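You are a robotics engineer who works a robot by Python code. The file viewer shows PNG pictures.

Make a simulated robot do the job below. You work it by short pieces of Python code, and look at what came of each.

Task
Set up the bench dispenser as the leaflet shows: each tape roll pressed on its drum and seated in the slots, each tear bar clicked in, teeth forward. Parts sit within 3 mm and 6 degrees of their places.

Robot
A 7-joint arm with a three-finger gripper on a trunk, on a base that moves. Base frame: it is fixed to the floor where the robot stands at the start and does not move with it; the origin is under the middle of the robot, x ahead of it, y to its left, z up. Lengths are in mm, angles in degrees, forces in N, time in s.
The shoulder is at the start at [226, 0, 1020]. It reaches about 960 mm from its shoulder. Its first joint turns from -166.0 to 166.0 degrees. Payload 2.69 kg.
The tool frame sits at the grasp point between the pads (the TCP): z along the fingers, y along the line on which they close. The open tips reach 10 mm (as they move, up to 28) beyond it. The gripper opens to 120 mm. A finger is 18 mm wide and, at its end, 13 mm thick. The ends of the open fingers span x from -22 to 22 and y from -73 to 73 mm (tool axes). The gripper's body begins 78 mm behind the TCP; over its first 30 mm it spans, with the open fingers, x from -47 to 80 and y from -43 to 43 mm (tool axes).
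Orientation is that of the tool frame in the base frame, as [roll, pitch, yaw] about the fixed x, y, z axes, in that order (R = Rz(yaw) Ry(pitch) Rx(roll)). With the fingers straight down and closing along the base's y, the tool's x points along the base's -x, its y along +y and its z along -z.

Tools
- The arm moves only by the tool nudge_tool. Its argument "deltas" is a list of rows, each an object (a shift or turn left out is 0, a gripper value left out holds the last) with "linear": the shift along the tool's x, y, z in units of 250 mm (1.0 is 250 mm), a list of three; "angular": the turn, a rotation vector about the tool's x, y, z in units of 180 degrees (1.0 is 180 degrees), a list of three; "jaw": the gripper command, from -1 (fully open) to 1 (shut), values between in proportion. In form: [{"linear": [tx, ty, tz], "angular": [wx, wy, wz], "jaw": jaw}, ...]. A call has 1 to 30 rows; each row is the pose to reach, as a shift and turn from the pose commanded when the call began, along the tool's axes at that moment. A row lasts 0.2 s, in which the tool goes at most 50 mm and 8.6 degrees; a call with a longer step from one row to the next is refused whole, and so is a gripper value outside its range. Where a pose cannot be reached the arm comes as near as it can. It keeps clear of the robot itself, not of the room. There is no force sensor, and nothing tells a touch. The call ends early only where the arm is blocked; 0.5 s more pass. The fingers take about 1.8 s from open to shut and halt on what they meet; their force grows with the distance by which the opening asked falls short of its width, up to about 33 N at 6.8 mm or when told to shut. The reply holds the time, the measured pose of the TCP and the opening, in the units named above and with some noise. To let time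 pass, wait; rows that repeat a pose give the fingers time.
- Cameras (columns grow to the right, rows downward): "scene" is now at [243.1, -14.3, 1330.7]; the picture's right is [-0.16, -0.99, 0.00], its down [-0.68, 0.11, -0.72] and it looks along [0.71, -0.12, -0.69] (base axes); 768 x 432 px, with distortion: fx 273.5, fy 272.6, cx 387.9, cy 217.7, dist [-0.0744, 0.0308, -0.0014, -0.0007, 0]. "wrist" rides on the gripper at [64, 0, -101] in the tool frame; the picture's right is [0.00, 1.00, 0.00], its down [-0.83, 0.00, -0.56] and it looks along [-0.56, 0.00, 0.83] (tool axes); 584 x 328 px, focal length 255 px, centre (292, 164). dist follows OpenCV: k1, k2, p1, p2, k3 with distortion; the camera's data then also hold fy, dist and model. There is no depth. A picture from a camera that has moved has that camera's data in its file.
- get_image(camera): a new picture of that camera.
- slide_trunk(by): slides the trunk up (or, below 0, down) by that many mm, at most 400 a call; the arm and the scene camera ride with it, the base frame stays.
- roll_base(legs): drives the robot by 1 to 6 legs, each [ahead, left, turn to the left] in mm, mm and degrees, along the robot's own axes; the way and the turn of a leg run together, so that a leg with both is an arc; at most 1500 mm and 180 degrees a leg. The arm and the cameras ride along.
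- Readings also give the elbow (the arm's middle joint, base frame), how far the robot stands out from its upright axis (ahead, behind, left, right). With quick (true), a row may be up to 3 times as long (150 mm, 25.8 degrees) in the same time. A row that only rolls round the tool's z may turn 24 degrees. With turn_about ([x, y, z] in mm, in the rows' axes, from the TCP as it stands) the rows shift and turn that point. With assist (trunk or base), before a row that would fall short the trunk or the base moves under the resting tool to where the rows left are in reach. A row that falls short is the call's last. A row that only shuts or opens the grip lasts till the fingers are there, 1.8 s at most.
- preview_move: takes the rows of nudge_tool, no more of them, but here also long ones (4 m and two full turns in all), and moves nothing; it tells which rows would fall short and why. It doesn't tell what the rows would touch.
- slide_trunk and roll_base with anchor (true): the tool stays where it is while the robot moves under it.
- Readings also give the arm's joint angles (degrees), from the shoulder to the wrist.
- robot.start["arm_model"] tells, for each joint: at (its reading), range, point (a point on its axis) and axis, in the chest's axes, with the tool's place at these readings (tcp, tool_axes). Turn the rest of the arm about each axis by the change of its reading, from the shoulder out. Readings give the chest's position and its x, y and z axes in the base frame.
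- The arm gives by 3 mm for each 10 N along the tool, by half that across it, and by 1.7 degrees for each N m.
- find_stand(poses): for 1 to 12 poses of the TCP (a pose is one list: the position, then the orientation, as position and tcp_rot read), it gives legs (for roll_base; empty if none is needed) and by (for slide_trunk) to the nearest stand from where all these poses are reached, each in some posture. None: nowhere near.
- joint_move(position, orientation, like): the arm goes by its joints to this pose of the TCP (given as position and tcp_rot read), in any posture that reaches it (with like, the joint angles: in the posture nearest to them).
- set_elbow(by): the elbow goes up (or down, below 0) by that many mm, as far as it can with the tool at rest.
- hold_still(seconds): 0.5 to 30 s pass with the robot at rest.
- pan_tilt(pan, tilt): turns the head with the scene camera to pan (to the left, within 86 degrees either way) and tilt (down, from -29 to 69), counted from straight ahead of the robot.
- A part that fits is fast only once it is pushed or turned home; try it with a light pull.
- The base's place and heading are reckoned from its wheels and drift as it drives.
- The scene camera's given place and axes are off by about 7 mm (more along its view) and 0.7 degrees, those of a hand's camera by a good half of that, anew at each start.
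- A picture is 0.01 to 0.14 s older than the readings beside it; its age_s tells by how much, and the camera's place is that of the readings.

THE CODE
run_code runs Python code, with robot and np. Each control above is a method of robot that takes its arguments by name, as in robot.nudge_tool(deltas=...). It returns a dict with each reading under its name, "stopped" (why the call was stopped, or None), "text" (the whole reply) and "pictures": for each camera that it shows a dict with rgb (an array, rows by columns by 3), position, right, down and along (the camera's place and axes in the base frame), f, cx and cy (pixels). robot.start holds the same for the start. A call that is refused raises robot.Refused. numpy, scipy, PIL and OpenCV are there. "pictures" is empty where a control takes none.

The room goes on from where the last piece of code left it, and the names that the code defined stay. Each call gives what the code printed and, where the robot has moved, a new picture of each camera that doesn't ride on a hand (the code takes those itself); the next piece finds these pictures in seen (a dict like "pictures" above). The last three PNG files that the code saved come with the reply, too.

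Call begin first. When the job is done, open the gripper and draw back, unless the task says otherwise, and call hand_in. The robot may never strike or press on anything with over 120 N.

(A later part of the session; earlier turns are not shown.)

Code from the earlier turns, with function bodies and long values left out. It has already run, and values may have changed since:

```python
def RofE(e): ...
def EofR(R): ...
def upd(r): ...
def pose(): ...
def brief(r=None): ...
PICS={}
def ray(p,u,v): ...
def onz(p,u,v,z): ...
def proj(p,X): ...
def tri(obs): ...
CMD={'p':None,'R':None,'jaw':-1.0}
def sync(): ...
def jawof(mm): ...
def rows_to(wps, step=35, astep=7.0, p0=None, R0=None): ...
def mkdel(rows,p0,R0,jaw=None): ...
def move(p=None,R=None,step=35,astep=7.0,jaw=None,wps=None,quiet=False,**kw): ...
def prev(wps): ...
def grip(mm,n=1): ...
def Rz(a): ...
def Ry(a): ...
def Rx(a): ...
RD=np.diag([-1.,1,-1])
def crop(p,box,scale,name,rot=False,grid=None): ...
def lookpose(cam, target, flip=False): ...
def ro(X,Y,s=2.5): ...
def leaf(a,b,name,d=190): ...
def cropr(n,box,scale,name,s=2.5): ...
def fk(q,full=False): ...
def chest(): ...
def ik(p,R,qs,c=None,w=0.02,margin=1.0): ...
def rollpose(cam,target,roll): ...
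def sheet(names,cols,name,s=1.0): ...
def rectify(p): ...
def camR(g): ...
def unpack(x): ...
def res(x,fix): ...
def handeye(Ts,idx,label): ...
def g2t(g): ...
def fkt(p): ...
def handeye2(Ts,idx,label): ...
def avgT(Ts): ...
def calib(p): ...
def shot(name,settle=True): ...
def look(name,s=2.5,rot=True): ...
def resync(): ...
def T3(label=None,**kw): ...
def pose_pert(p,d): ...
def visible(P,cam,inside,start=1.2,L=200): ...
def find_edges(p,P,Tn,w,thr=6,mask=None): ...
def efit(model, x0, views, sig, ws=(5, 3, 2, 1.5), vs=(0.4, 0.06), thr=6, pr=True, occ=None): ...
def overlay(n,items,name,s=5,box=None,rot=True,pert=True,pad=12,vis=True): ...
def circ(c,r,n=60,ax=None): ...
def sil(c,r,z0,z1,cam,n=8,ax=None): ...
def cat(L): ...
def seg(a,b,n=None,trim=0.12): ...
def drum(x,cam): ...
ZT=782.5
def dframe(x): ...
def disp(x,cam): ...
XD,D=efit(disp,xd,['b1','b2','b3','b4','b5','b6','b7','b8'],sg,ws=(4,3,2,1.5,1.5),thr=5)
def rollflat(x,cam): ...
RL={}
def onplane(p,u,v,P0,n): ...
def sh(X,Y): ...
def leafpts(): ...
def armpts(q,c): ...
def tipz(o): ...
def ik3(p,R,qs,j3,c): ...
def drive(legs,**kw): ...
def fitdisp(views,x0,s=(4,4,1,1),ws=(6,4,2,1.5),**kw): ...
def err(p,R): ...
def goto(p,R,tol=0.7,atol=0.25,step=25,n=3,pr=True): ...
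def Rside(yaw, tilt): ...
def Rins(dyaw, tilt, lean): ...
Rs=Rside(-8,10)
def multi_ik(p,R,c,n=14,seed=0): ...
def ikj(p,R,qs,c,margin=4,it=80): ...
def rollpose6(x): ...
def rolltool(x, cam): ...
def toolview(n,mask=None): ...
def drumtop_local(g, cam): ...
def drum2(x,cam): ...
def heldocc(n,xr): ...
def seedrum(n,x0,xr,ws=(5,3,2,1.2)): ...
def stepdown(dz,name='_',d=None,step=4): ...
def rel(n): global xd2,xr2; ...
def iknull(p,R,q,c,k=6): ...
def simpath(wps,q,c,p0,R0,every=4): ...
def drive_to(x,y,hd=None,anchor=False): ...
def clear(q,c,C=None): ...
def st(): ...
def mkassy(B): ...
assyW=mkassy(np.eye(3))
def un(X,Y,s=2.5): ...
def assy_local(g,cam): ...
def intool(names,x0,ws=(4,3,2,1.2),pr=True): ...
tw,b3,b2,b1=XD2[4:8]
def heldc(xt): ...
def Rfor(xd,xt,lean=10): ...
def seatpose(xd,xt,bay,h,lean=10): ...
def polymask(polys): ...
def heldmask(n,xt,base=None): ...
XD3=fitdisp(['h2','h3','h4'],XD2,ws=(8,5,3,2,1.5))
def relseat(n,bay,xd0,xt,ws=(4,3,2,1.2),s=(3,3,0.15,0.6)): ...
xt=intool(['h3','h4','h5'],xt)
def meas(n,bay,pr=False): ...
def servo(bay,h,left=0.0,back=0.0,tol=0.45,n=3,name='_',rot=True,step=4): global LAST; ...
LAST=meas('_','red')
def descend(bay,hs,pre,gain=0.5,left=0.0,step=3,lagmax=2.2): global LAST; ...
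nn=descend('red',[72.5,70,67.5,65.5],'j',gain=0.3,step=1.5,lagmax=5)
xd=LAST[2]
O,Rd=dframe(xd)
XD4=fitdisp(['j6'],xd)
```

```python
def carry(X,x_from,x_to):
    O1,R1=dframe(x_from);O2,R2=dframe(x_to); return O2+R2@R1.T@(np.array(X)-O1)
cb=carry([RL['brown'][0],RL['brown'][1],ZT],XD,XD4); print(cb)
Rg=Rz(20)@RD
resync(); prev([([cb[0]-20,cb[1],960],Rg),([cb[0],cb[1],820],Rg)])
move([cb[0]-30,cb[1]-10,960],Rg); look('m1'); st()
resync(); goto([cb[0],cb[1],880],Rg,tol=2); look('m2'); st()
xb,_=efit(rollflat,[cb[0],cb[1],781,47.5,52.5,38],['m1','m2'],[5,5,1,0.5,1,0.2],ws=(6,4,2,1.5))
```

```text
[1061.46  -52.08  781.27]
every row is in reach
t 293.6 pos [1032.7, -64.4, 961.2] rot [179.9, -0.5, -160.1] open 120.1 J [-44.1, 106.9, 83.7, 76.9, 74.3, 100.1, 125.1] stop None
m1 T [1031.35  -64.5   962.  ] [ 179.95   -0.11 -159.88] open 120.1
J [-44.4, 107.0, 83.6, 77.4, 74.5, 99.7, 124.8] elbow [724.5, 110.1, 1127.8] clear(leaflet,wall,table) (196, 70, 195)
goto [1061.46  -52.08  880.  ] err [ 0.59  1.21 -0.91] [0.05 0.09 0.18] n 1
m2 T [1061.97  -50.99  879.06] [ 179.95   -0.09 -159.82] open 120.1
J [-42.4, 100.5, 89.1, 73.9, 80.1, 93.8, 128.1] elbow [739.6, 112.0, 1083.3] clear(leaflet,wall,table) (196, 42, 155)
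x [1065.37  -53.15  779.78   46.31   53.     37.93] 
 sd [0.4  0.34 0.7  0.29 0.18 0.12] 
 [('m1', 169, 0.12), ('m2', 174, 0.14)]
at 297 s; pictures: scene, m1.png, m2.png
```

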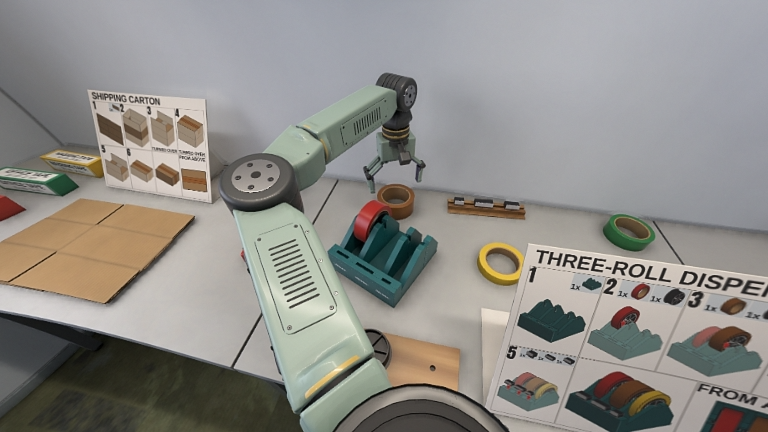

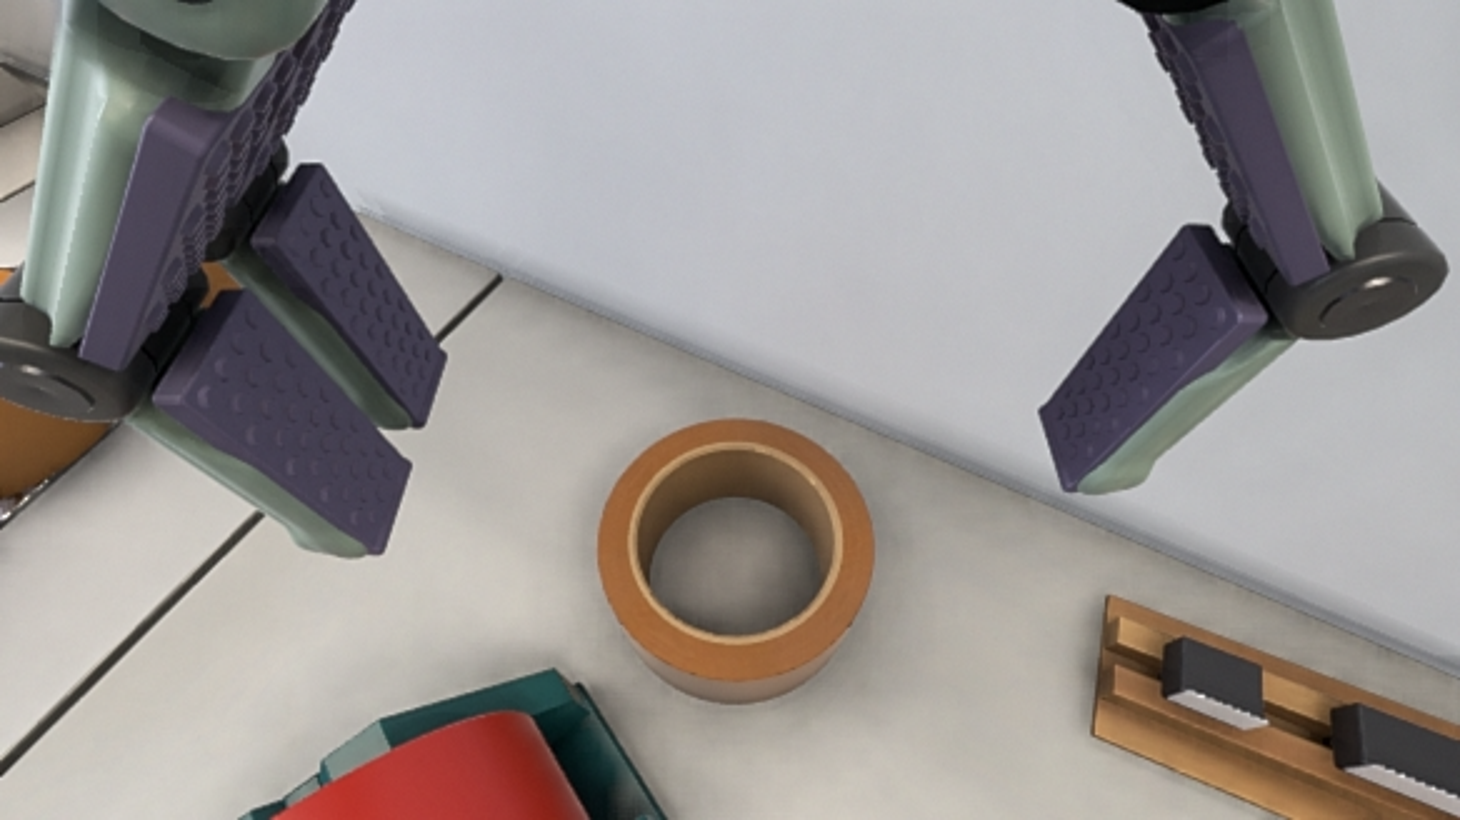

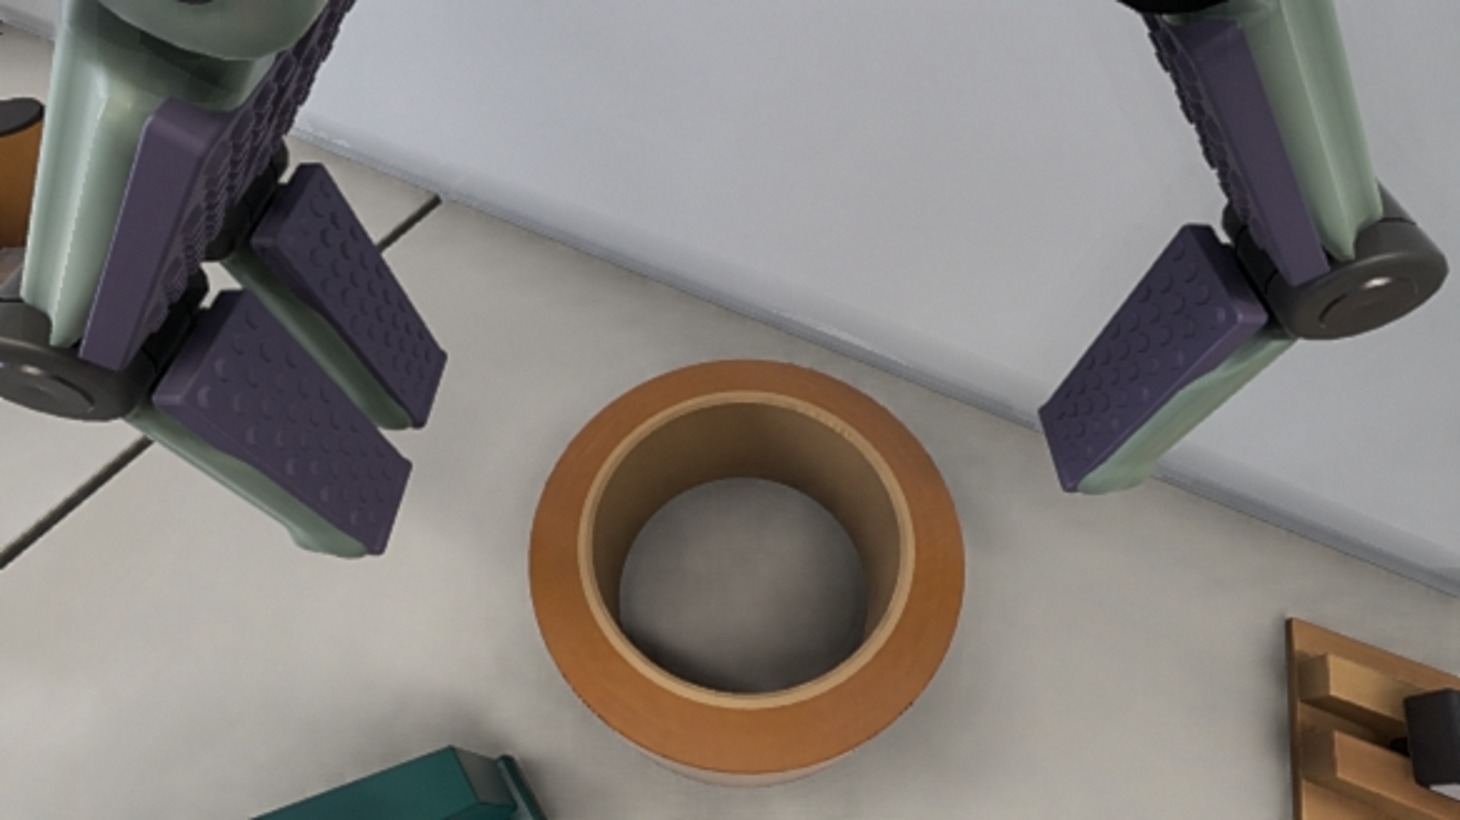

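```python
def pickroll(x,Rg,ztcp,pre):
    resync(); goto([x[0],x[1],x[2]+x[3]+18],Rg,tol=1.8,step=15); p=shot(pre+'a')
    x1,_=efit(rollflat,x,[pre+'a'],[5,5,1,0.1,0.2,0.2],ws=(6,4,2,1.5))
    n_ok=find_edges(p,*rollflat(x1,p['position'])[:2],1.0,12)[0][:120].mean(); print('edge share',n_ok)
    if np.linalg.norm(x1[:2]-x[:2])>3 or n_ok<0.6: look(pre+'a'); return None
    goto([x1[0],x1[1],ztcp],Rg,tol=1.5,step=10); p=look(pre+'b')
    x2,_=efit(rollflat,x1,[pre+'b'],[5,5,1,0.1,0.2,0.2],ws=(6,4,2,1.5))
    d=x2[:2]-p['T'][0][:2]; print('off',d)
    if np.linalg.norm(d)<2.5: grip(0,3); look(pre+'c')
    return x2
xb2=pickroll(xb,Rg,818,'m3'); st()
```

```text
goto [1065.37  -53.15  844.1 ] err [ 0.13  0.59 -1.33] [ 0.04 -0.1  -0.17] n 1
x [1065.77  -52.67  779.41   46.28   53.05   37.94] 
 sd [0.45 0.43 0.48 0.1  0.15 0.11] 
 [('m3a', 173, 0.15)]
edge share 1.0
goto [1065.77  -52.67  818.  ] err [ 0.68 -0.34 -0.96] [ 0.03 -0.11  0.36] n 3
m3b T [1066.46  -53.05  817.04] [-179.98    0.11 -159.64] open 120.1
x [1065.38  -52.13  779.05   46.26   53.09   37.97] 
 sd [0.44 0.42 0.45 0.09 0.15 0.1 ] 
 [('m3b', 159, 0.28)]
off [-1.08  0.92]
t 304.6 pos [1066.5, -51.7, 817.5] rot [180.0, -0.2, -159.7] open 105.6 J [-42.0, 96.0, 92.5, 74.5, 83.5, 89.2, 127.4] stop None
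m3c T [1066.81  -53.21  818.61] [-179.96   -0.12 -159.64] open 105.6
J [-41.9, 96.0, 92.5, 74.5, 83.5, 89.2, 127.4] elbow [743.9, 113.3, 1051.1] clear(leaflet,wall,table) (194, 37, 94)
at 305 s; pictures: scene, m3b.png, m3c.png
```

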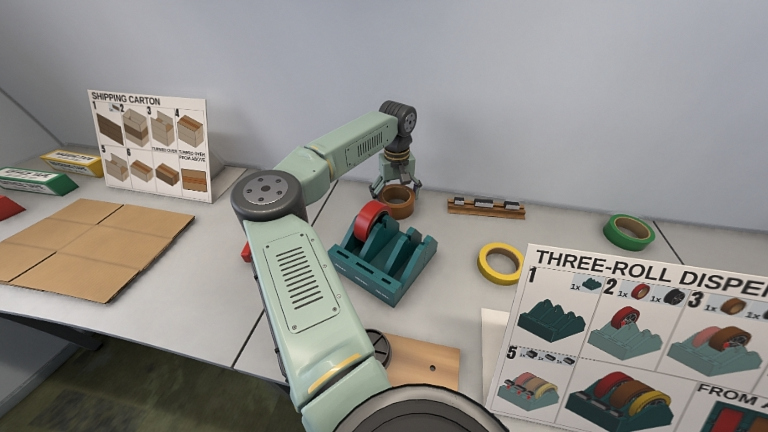

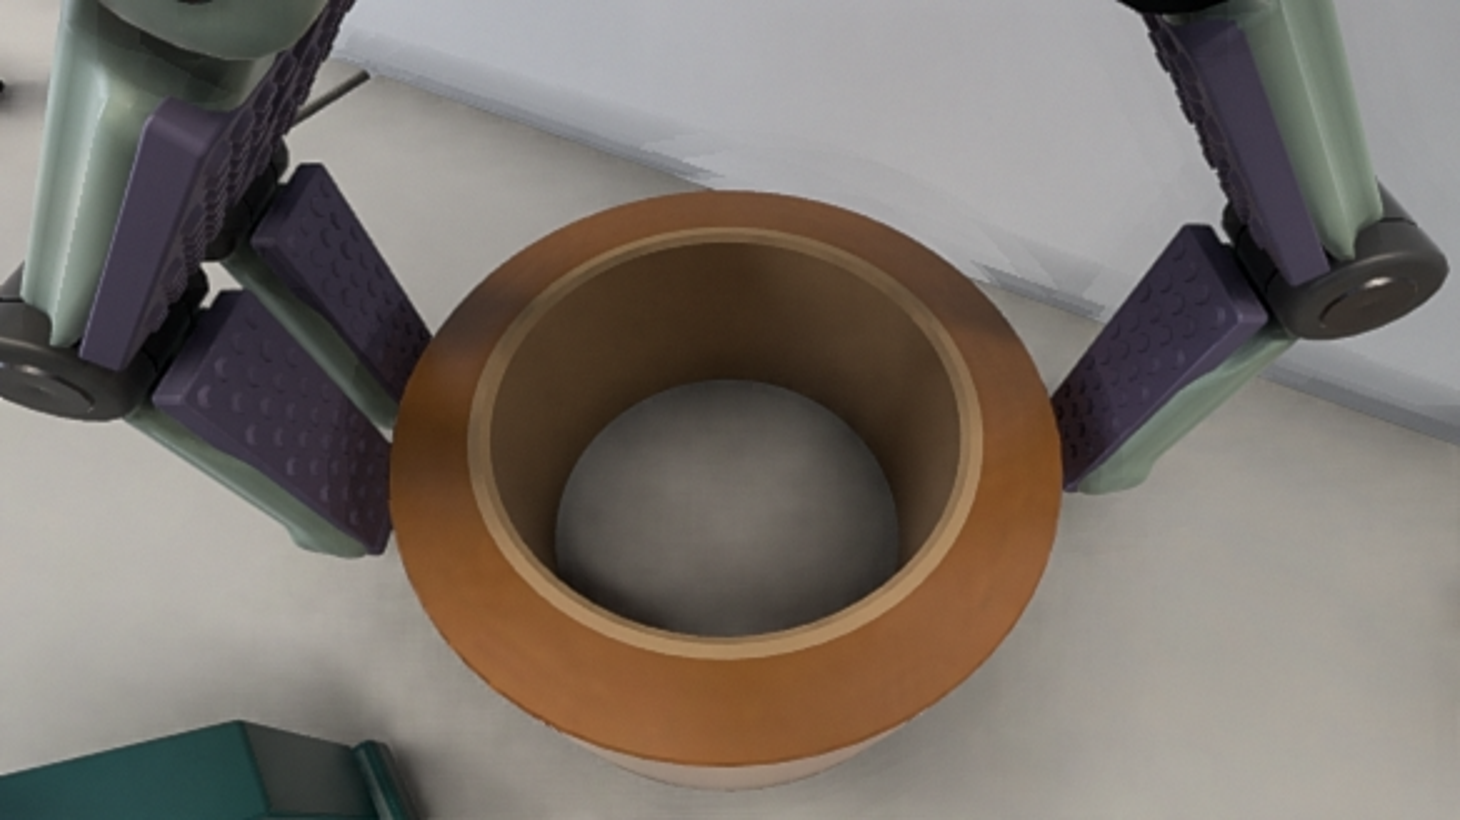

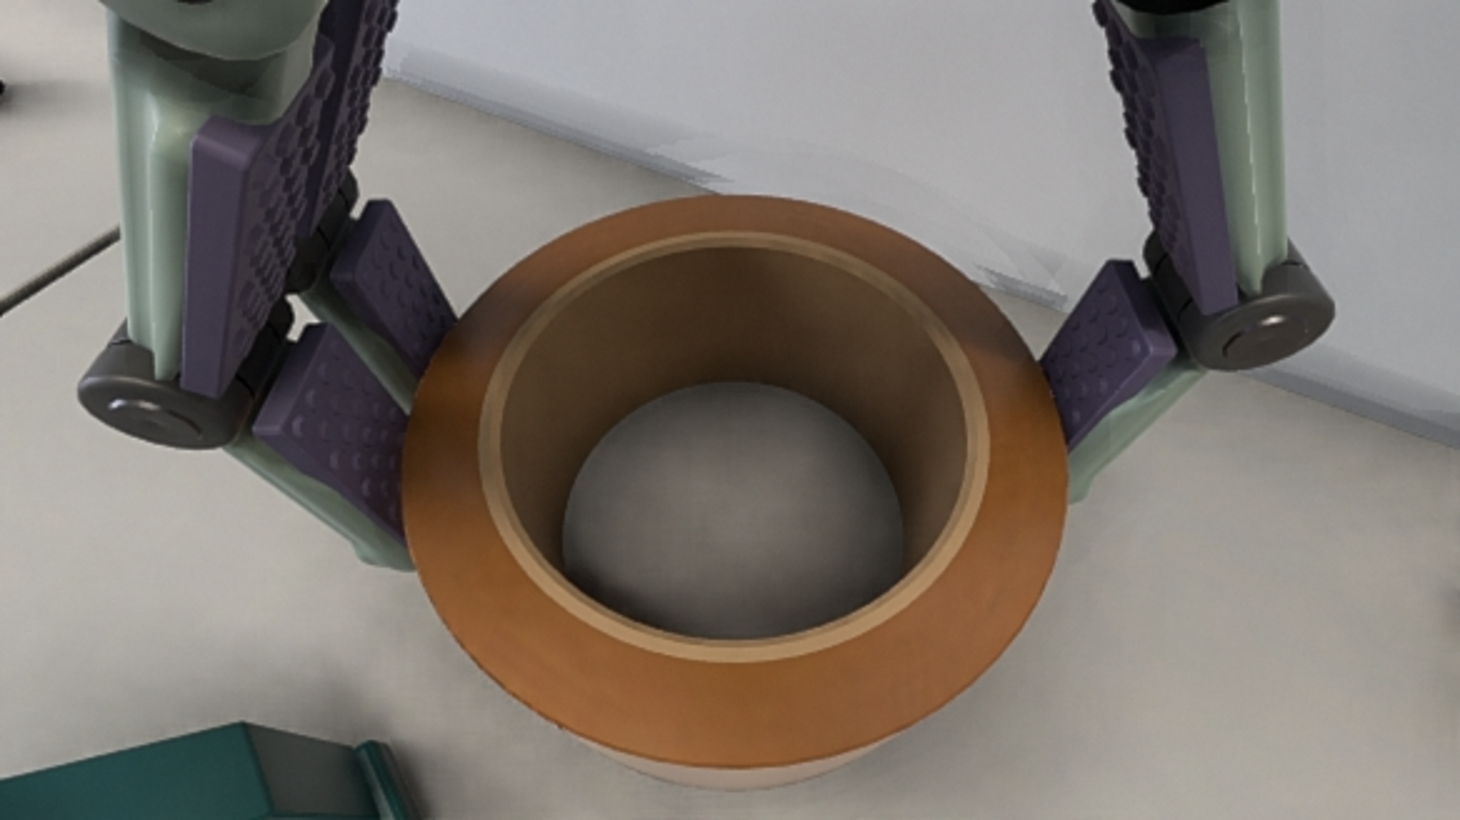

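```python
resync()
move(CMD['p']+[0,0,30],step=8,quiet=True)
move(wps=[([1062,-53,1000],Rg),([860,80,1010],Rz(40)@RD)],step=25); st()
drive_to(0,-160); st()
drive_to(-15,-330,anchor=True); st()
drive_to(-15,-330,45,anchor=True); st()
upd(robot.pan_tilt(pan=-15,tilt=45))
Rp=Rz(30)@RD
move([640,62,940],Rp); look('n1'); st()
```

```text
t 310.6 pos [857.8, 81.0, 1008.1] rot [179.9, 0.2, -140.2] open 105.6 J [-81.2, 109.5, 70.7, 104.6, 65.9, 102.6, 110.9] stop None
J [-81.2, 109.5, 70.7, 104.6, 65.9, 102.6, 110.9] elbow [537.1, 221.7, 1152.6] clear(leaflet,wall,table) (195, 262, 194)
base [2.7, -159.6, 0.8] None [629.1, 29.7, 1007.7] [179.9, 0.2, -139.5]
J [-81.2, 109.6, 70.8, 104.6, 65.9, 102.6, 110.8] elbow [308.7, 168.1, 1151.4] clear(leaflet,wall,table) (251, 483, 282)
base [-17.1, -326.7, 0.7] None [626.4, 38.4, 1007.9] [179.9, 0.2, -139.2]
J [-82.3, 106.5, 75.2, 80.7, 75.6, 106.8, 137.6] elbow [282.3, 13.8, 1133.3] clear(leaflet,wall,table) (257, 485, 283)
base [-14.5, -324.0, 43.9] None [636.2, 21.8, 1007.9] [179.9, 0.0, -140.6]
J [-24.7, 111.6, 78.8, 86.9, 68.5, 101.7, 117.8] elbow [300.0, 125.4, 1158.6] clear(leaflet,wall,table) (242, 474, 283)
t 327.4 pos [640.7, 62.6, 938.4] rot [-180.0, -0.3, -150.0] open 105.6 J [-27.0, 105.0, 82.7, 87.6, 75.0, 97.8, 131.2] stop None
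n1 T [640.77  63.18 938.83] [ 179.99   -0.24 -149.93] open 105.6
J [-26.9, 105.0, 82.7, 87.5, 75.0, 97.8, 131.3] elbow [291.8, 143.7, 1115.7] clear(leaflet,wall,table) (268, 474, 214)
at 328 s; pictures: scene, n1.png
```

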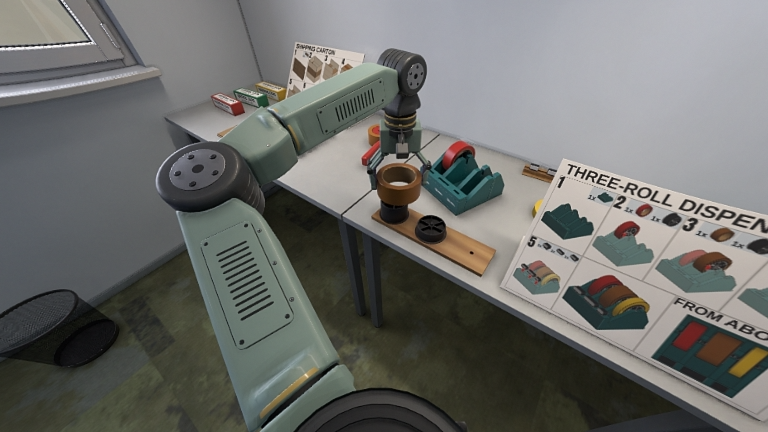

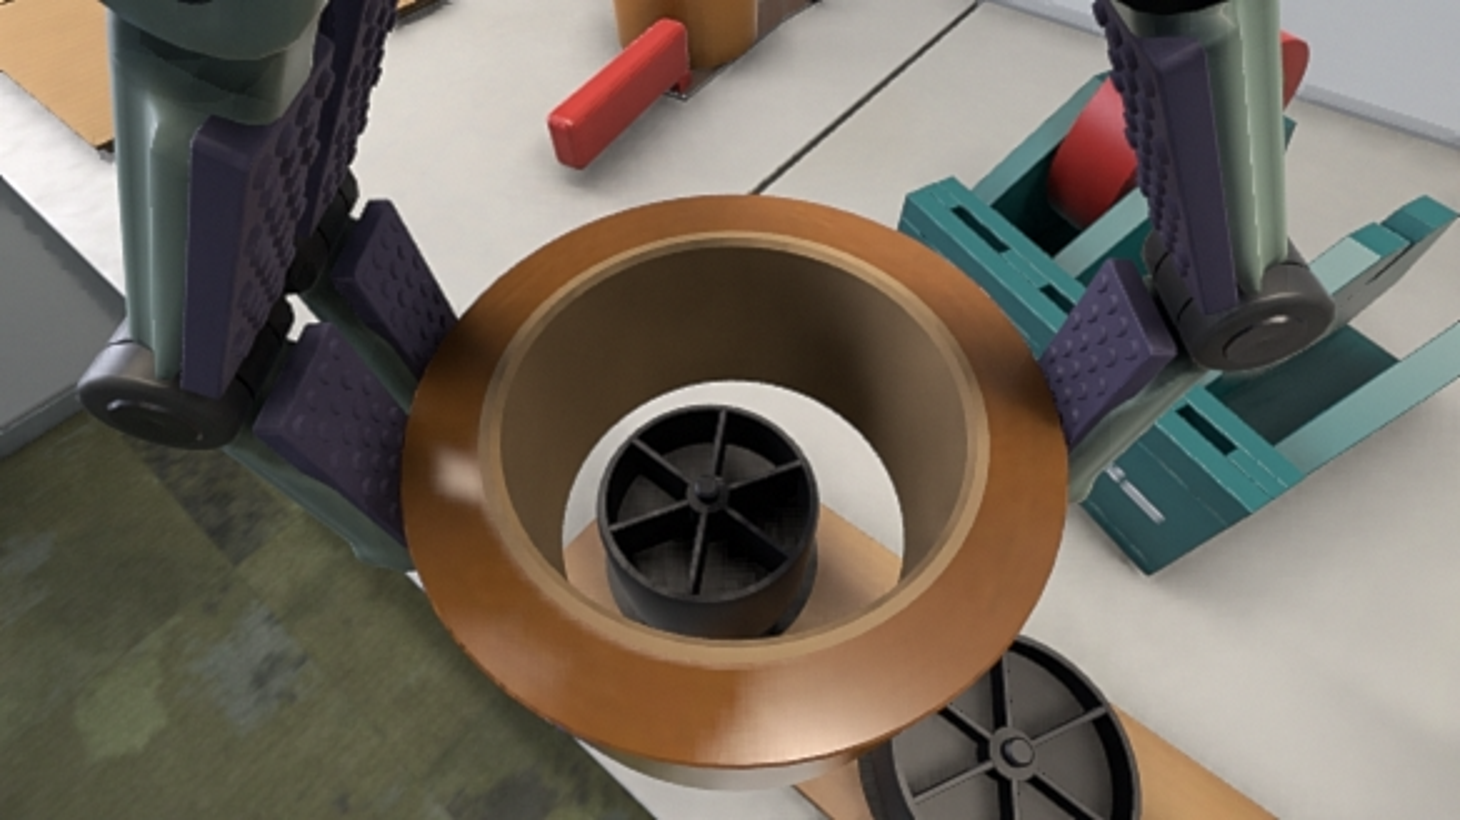

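```python
G=[36.1,33.83,7.05,1.05,4,5.6,37.6,5]
xr,_=efit(rolltool,[0,0,-7.5,0,0,47.4,52.95,38.0,41.2],[toolview('m3c'),toolview('n1')],[3,3,3,2,2,1,0.1,0.2,0.5],ws=(5,3,2,1.5),vs=(0.01,0.001))
s0=onz(PICS['n1'],*ro(706,487),847); print(s0)
xd,b=seedrum('n1',[s0[0],s0[1],841.5,82],xr,ws=(5,3,2,1.2))
def hover(xd,xr,yaw,name,gap=14):
    c,A=rollpose6(xr); hb=c+A[:,2]*xr[5]; Rp=Rz(yaw)@RD@A.T
    resync(); goto(xd[:3]+[0,0,gap]-Rp@hb,Rp,tol=1.0); look(name); st()
    return seedrum(name,xd,xr)
xd,b=hover(xd,xr,30,'n2')
```

```text
x [ 0.7  -0.05 -7.83  0.1   0.1  47.22 52.95 38.   41.18] 
 sd [0.12 0.05 0.17 0.08 0.09 0.29 0.1  0.13 0.09] 
 [('t_m3c', 246, 0.18), ('t_n1', 240, 0.17)]
[665.21  87.48 847.  ]
x [665.69  87.32 840.93  81.91  36.1   33.83   7.05   1.05   4.     5.6
  37.6    5.  ] 
 sd [0.21 0.17 0.52 0.28 0.   0.   0.   0.   0.   0.   0.   0.  ] 
 [('n1', 139, 0.11)]
roll bottom [640.    62.6  899.43] axis [-0.25 -0.25] drum top [665.69  87.32 840.93] -> offset [ 25.69  24.73 -58.51]
goto [666.28  87.73 894.33] err [-0.09 -0.65  0.67] [ 0.01 -0.2   0.1 ] n 2
n2 T [666.16  87.12 894.96] [ 179.99    0.28 -149.9 ] open 105.6
J [-24.4, 101.5, 86.6, 82.2, 79.2, 94.7, 135.3] elbow [309.2, 143.9, 1094.8] clear(leaflet,wall,table) (271, 454, 170)
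x [665.51  87.16 841.35  81.91  36.1   33.83   7.05   1.05   4.     5.6
  37.6    5.  ] 
 sd [0.24 0.17 0.5  0.34 0.   0.   0.   0.   0.   0.   0.   0.  ] 
 [('n2', 105, 0.23)]
roll bottom [665.71  86.71 855.56] axis [0.2  0.01] drum top [665.51  87.16 841.35] -> offset [ -0.2    0.45 -14.21]
at 331 s; pictures: scene, n2.png
```

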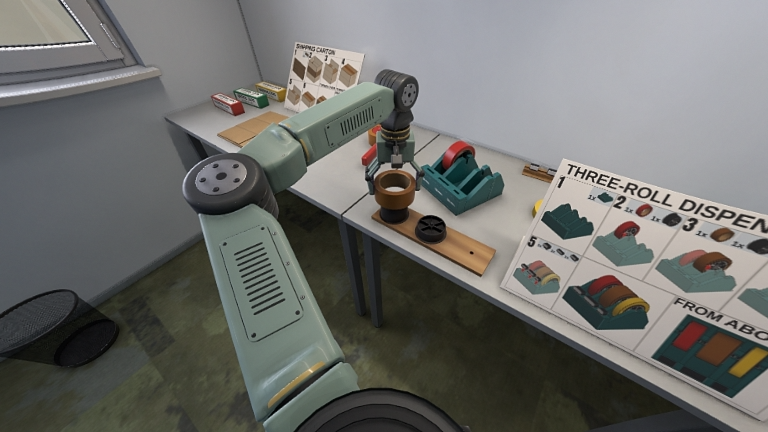

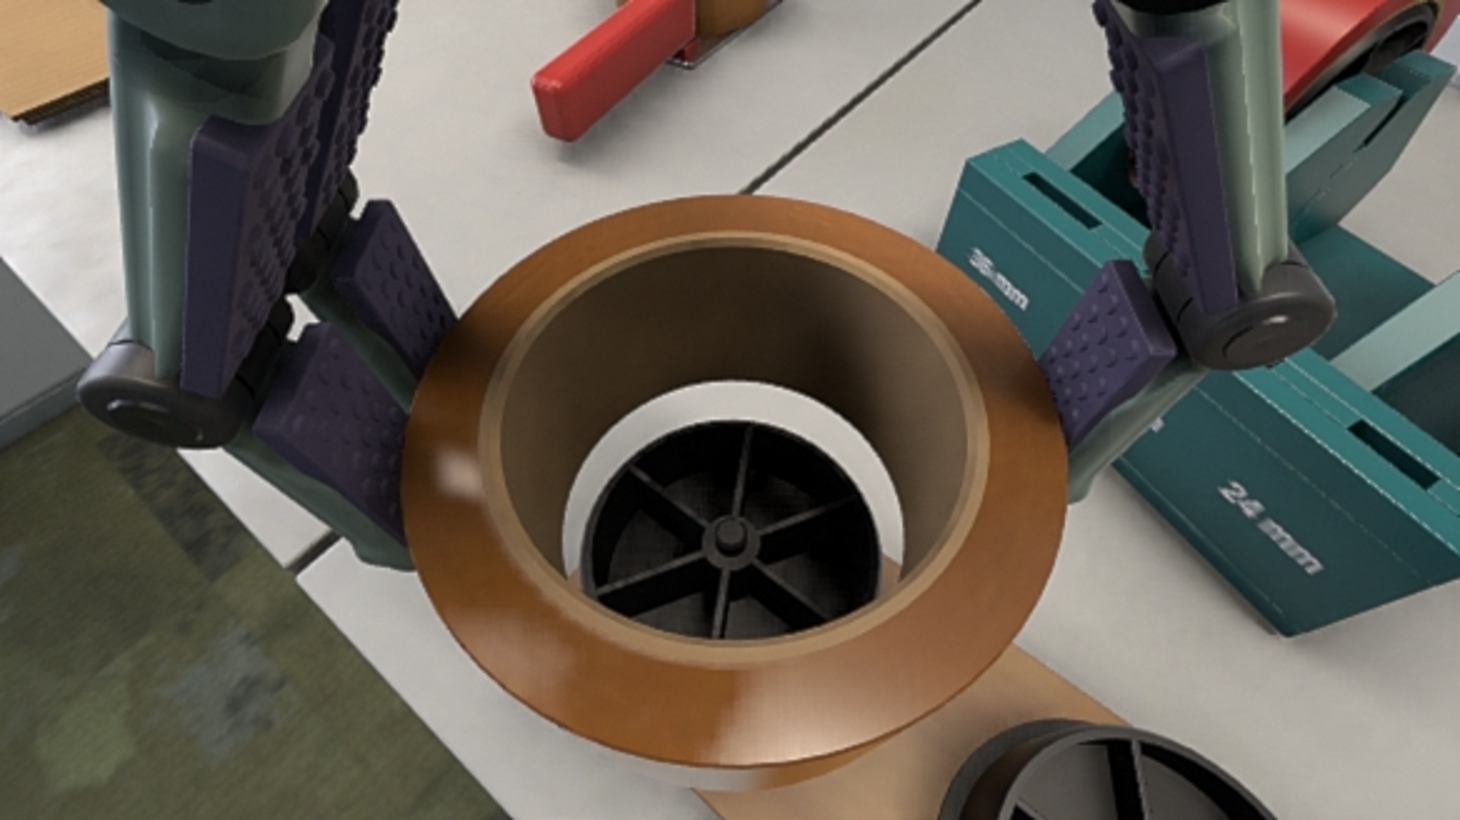

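```python
def pressroll(name,xd,b,total,pre):
    CMD['p'],CMD['R']=PICS[name]['T'][0].copy(),PICS[name]['T'][1].copy()
    move(CMD['p']+np.r_[(xd[:3]-b)[:2],-6],step=3,quiet=True); done=6; z0=PICS[name]['T'][0][2]
    steps=[6,8]; rest=total-20-5
    k=int(np.ceil(rest/13)); steps+=[rest/k]*k
    for i,dz in enumerate(steps):
        p=stepdown(dz,pre+str(i))
        if p['T'][0][2]-CMD['p'][2]>3.5: print('early lag'); look(pre+'x'); return None
    for j in range(6):
        p=stepdown(3,pre+'p',step=1.5)
        if p['T'][0][2]-CMD['p'][2]>7.5: break
    print('travel',z0-p['T'][0][2],'of',total); return p
p=pressroll('n2',xd,b,14.2+49.3,'o')
if p is not None:
    xr2=xr.copy(); xd2=xd.copy(); rel('op'); zc=p['T'][0][2]
    move([CMD['p'][0],CMD['p'][1],zc+3.5],step=2,quiet=True); p=look('oq'); rel('oq')
```

```text
cmd [665.96  87.56 882.96] meas-cmd [-1.18  1.05 -0.2 ] rot [ 0.02  0.03 -0.  ] open 105.6
cmd [665.96  87.56 874.96] meas-cmd [-1.41  0.33  0.19] rot [ 0.01 -0.04  0.03] open 105.6
cmd [665.96  87.56 862.13] meas-cmd [-1.76  0.38 -0.02] rot [-0.02 -0.01 -0.01] open 105.6
cmd [665.96  87.56 849.29] meas-cmd [-1.72  0.74  0.71] rot [ 0.04 -0.05  0.01] open 105.6
cmd [665.96  87.56 836.46] meas-cmd [-1.64  0.62  0.05] rot [-0.01  0.    0.  ] open 105.6
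cmd [665.96  87.56 833.46] meas-cmd [-1.72  0.4   1.64] rot [ 0.   -0.02  0.01] open 105.6
cmd [665.96  87.56 830.46] meas-cmd [-1.23  0.97  1.38] rot [-0.06  0.02  0.03] open 105.6
cmd [665.96  87.56 827.46] meas-cmd [-1.28  0.9   4.27] rot [ 0.02 -0.02  0.  ] open 105.6
cmd [665.96  87.56 824.46] meas-cmd [-1.09  0.75  6.99] rot [ 0.11 -0.09  0.02] open 105.6
cmd [665.96  87.56 821.46] meas-cmd [-1.06  0.68 10.07] rot [ 0.12 -0.11 -0.02] open 105.6
travel 63.4276683070201 of 63.5
op roll in tool [ 0.51  0.01 -7.87  0.25  0.65] roll top [664.41  87.97 839.39] drum top - roll top [-0.14 -0.16  2.16]
oq T [664.1   86.57 835.24] [ 179.99    0.27 -149.92] open 105.6
oq roll in tool [ 0.53  0.01 -7.83  0.22  0.59] roll top [663.61  86.29 843.07] drum top - roll top [-0.13 -0.15  2.18]
at 347 s; pictures: scene, oq.png
```

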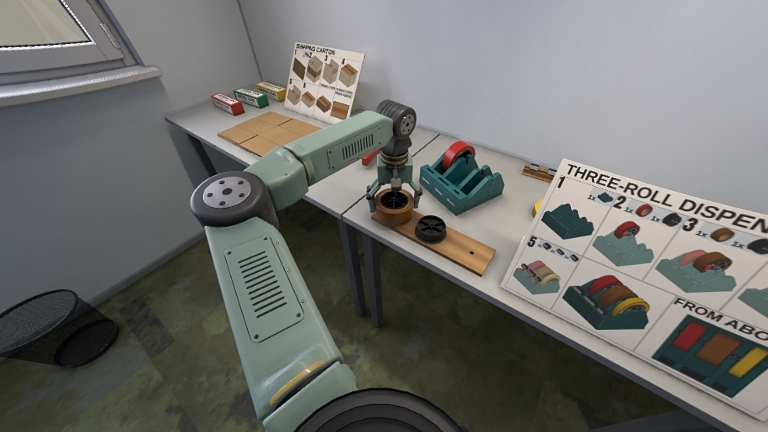

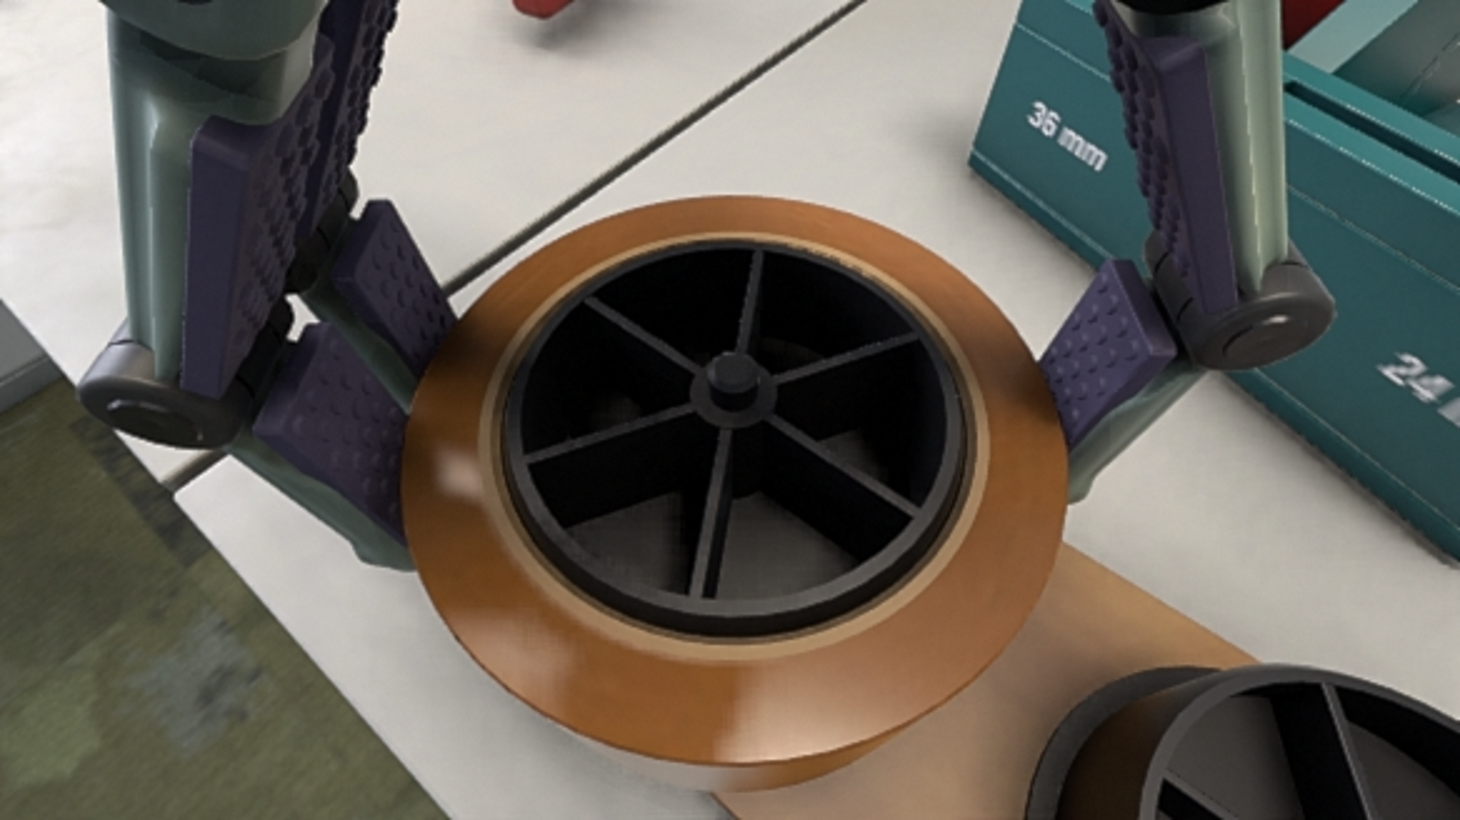

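```python
move([CMD['p'][0],CMD['p'][1],zc-1.0],step=1.5,quiet=True); p=shot('_'); print(p['T'][0])
grip(119,2)
move(CMD['p']+[0,0,70],step=15); grip(120)
c0=np.array([664.5,87.5,841.5]); fw=Rz(-8)[:,0]
def toside(c0,pre):
    resync()
    w=[(c0-fw*70+[0,0,130],Rz(60)@RD),(c0-fw*90+[0,0,125],Rside(-8,60)),(c0-fw*70+[0,0,80],Rside(-8,30))]
    prev(w+[(c0-fw*8-[0,0,20],Rs)])
    move(wps=w); look(pre+'1',rot=False); st(); resync()
    move(c0-fw*68+[0,0,45],Rs); look(pre+'2',rot=False); st()
toside(c0,'p')
GB=np.array([2.0,47.8,52.95,41.2]+G)
xa,D=efit(assyW,np.r_[c0,0,0,82,GB],['p1','p2'],[4,4,3,0.3,0.3,3,0.3,0.3,0.1,0.1]+[0]*8,ws=(5,3,2,1.2),thr=4)
```

```text
[664.28  87.81 832.17]
t 349.7 pos [665.0, 87.4, 831.3] rot [179.9, 0.3, -150.6] open 118.8 J [-25.3, 96.9, 90.7, 84.9, 83.3, 89.7, 134.8] stop None
t 351.1 pos [664.0, 85.8, 903.8] rot [179.9, 0.3, -150.6] open 118.8 J [-24.6, 102.1, 86.2, 82.2, 78.7, 95.1, 135.8] stop None
t 351.5 pos [664.1, 85.8, 903.5] rot [179.9, 0.3, -150.6] open 118.8 J [-24.6, 102.1, 86.2, 82.2, 78.7, 95.1, 135.8] stop None
every row is in reach
t 357.9 pos [597.1, 95.9, 920.6] rot [-179.9, -59.9, -8.0] open 118.8 J [-69.6, 92.1, 87.9, 126.9, 96.9, 31.0, -11.3] stop None
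p1 T [596.73  95.73 920.72] [179.95 -59.9   -7.81] open 118.8
J [-69.5, 92.1, 87.9, 126.9, 96.8, 31.0, -11.2] elbow [35.5, 175.9, 1031.5] clear(leaflet,wall,table) (334, 599, 160)
t 360.0 pos [597.3, 96.0, 885.0] rot [-178.5, -80.0, -9.4] open 118.8 J [-75.7, 75.5, 98.9, 127.2, 110.0, 11.8, -2.9] stop None
p2 T [596.97  97.24 885.57] [-179.23  -79.97   -8.67] open 118.8
J [-75.7, 75.6, 98.8, 127.2, 109.9, 11.9, -3.0] elbow [6.5, 146.9, 924.0] clear(leaflet,wall,table) (325, 637, 105)
x [664.68  86.21 841.73  -0.16   0.17  81.7    1.85  47.92  52.93  41.18
  36.1   33.83   7.05   1.05   4.     5.6   37.6    5.  ] 
 sd [0.36 0.33 0.39 0.14 0.13 0.23 0.13 0.25 0.08 0.07 0.   0.   0.   0.
 0.   0.   0.   0.  ] 
 [('p1', 329, 0.16), ('p2', 314, 0.2)]
at 361 s; pictures: scene, p1.png, p2.png
```

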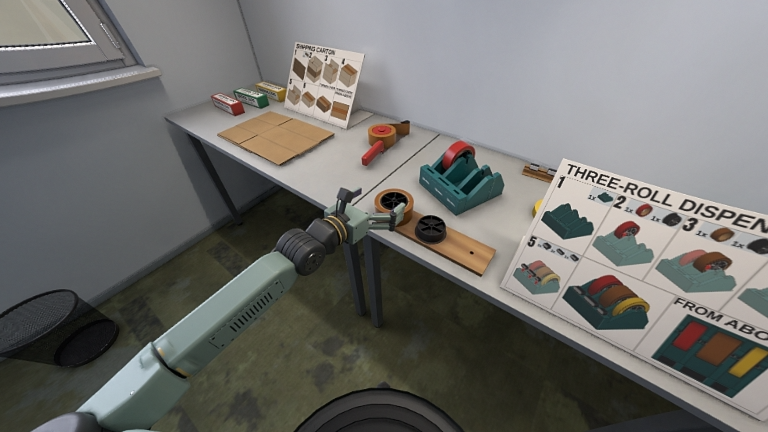

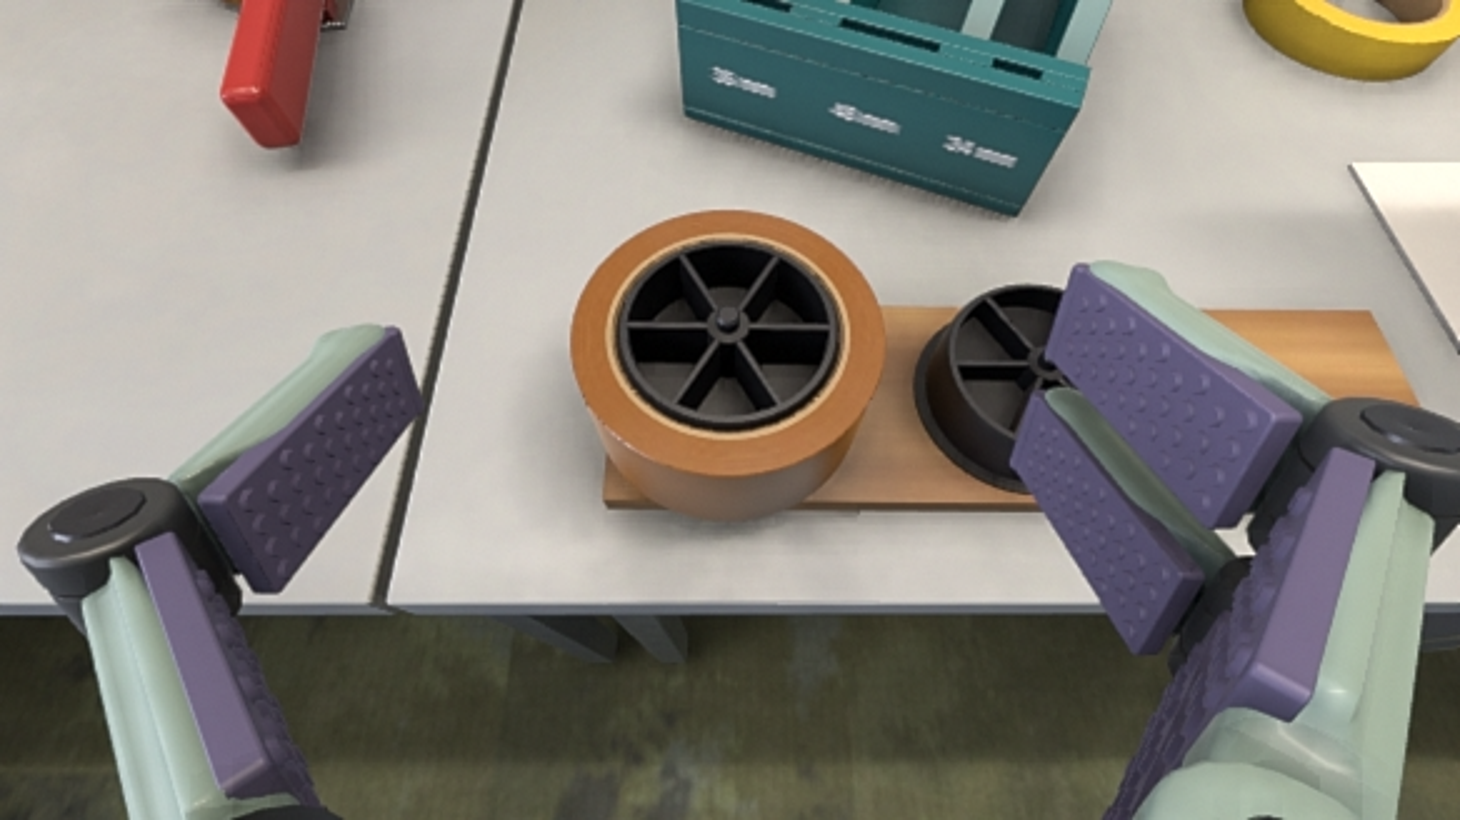

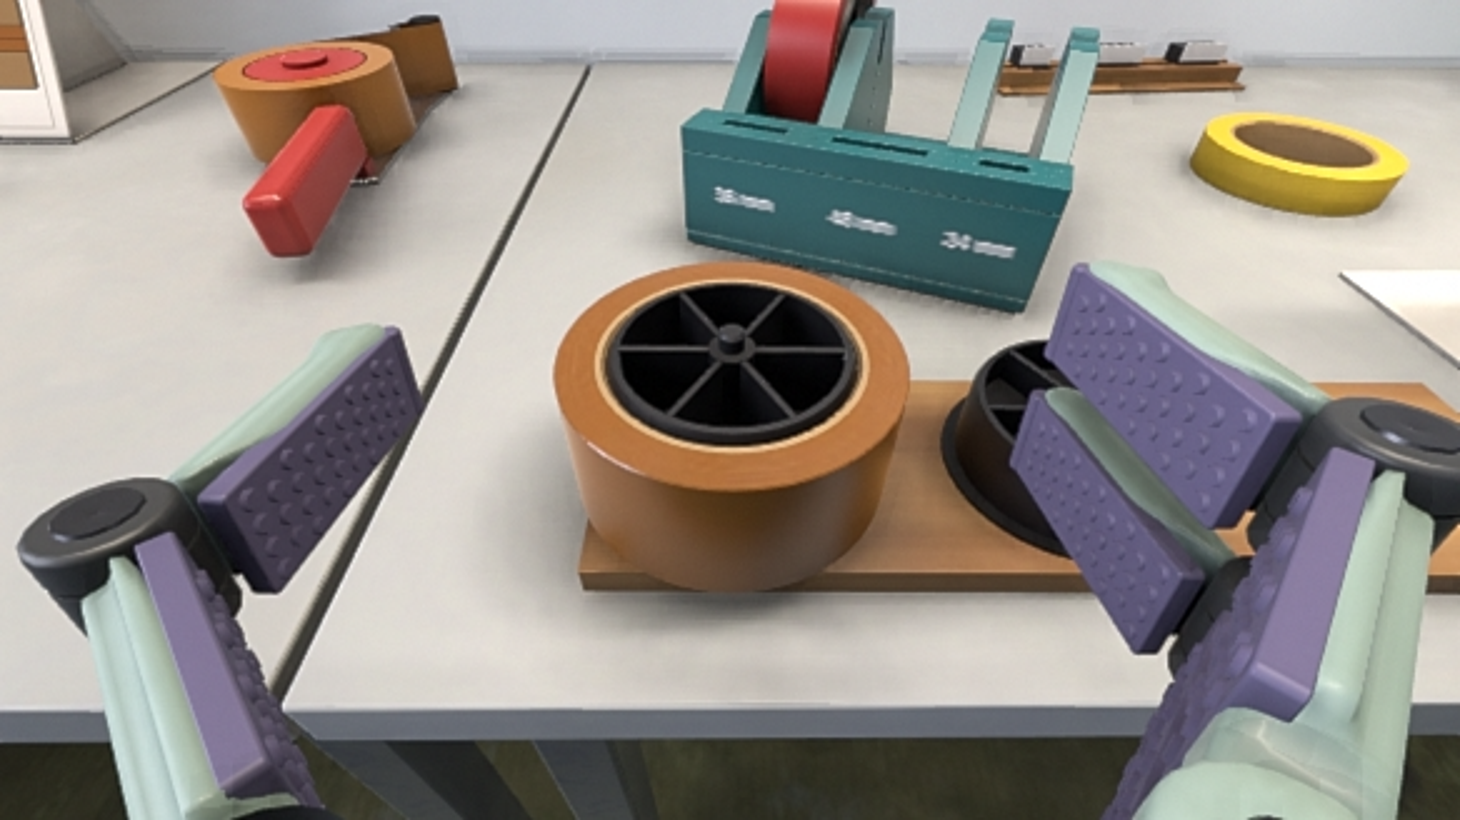

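```python
def sidein(xa,below,op,pre,R=None,zc=8):
    R=Rs if R is None else R
    grip(op,2); tg=xa[:3]-[0,0,below]-R@[0,0,zc]; print('target',tg)
    resync(); goto(tg-R[:,2]*45+[0,0,12],R,tol=1.5); p=shot(pre+'3')
    x1,D=efit(assyW,xa,[pre+'3'],[4,4,3,0.3,0.3,3]+[0]*12,ws=(4,3,2,1.2),thr=4,vs=(0.01,0.001))
    if np.linalg.norm(x1[:3]-xa[:3])>3: look(pre+'3',rot=False); return None
    tg=(xa[:3]+x1[:3])/2-[0,0,below]-R@[0,0,zc]
    goto(tg-R[:,2]*20+[0,0,3],R,tol=1.2,step=10)
    goto(tg,R,tol=1.2,step=8); p=look(pre+'4',rot=False); st()
    x1,D=efit(assyW,x1,[pre+'4'],[4,4,3,0.3,0.3,3]+[0]*12,ws=(4,3,2,1.2),thr=4,vs=(0.01,0.001))
    t,Rm=p['T']; print('grip point in tool',Rm.T@(x1[:3]-[0,0,below]-t)); return x1
x1=sidein(xa,23,115,'p')
```

```text
t 361.3 pos [597.3, 96.1, 885.2] rot [-178.8, -80.0, -9.2] open 115.3 J [-75.7, 75.6, 98.8, 127.2, 109.9, 11.9, -3.0] stop None
target [656.87  87.31 820.12]
goto [612.99  93.48 839.94] err [-0.22  0.1  -0.22] [0.08 0.07 0.06] n 2
x [665.18  86.26 842.15  -0.28   0.11  81.62   1.85  47.92  52.93  41.18
  36.1   33.83   7.05   1.05   4.     5.6   37.6    5.  ] 
 sd [0.14 0.07 0.1  0.12 0.11 0.29 0.   0.   0.   0.   0.   0.   0.   0.
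 0.   0.   0.   0.  ] 
 [('p3', 316, 0.26)]
goto [637.62  90.07 826.8 ] err [-0.04  0.28  0.61] [0.15 0.06 0.07] n 2
goto [657.13  87.33 820.33] err [-0.94  0.41  0.12] [0.11 0.06 0.07] n 3
p4 T [656.18  87.78 820.41] [-179.4   -79.92   -8.53] open 115.3
J [-67.1, 63.0, 99.9, 117.6, 118.5, 14.4, 0.0] elbow [65.9, 139.7, 848.9] clear(leaflet,wall,table) (293, 577, 17)
x [664.54  86.34 842.75  -0.23   0.23  81.5    1.85  47.92  52.93  41.18
  36.1   33.83   7.05   1.05   4.     5.6   37.6    5.  ] 
 sd [0.08 0.06 0.07 0.09 0.08 0.28 0.   0.   0.   0.   0.   0.   0.   0.
 0.   0.   0.   0.  ] 
 [('p4', 280, 0.34)]
grip point in tool [0.83 0.27 8.47]
at 371 s; pictures: scene, p4.png
```

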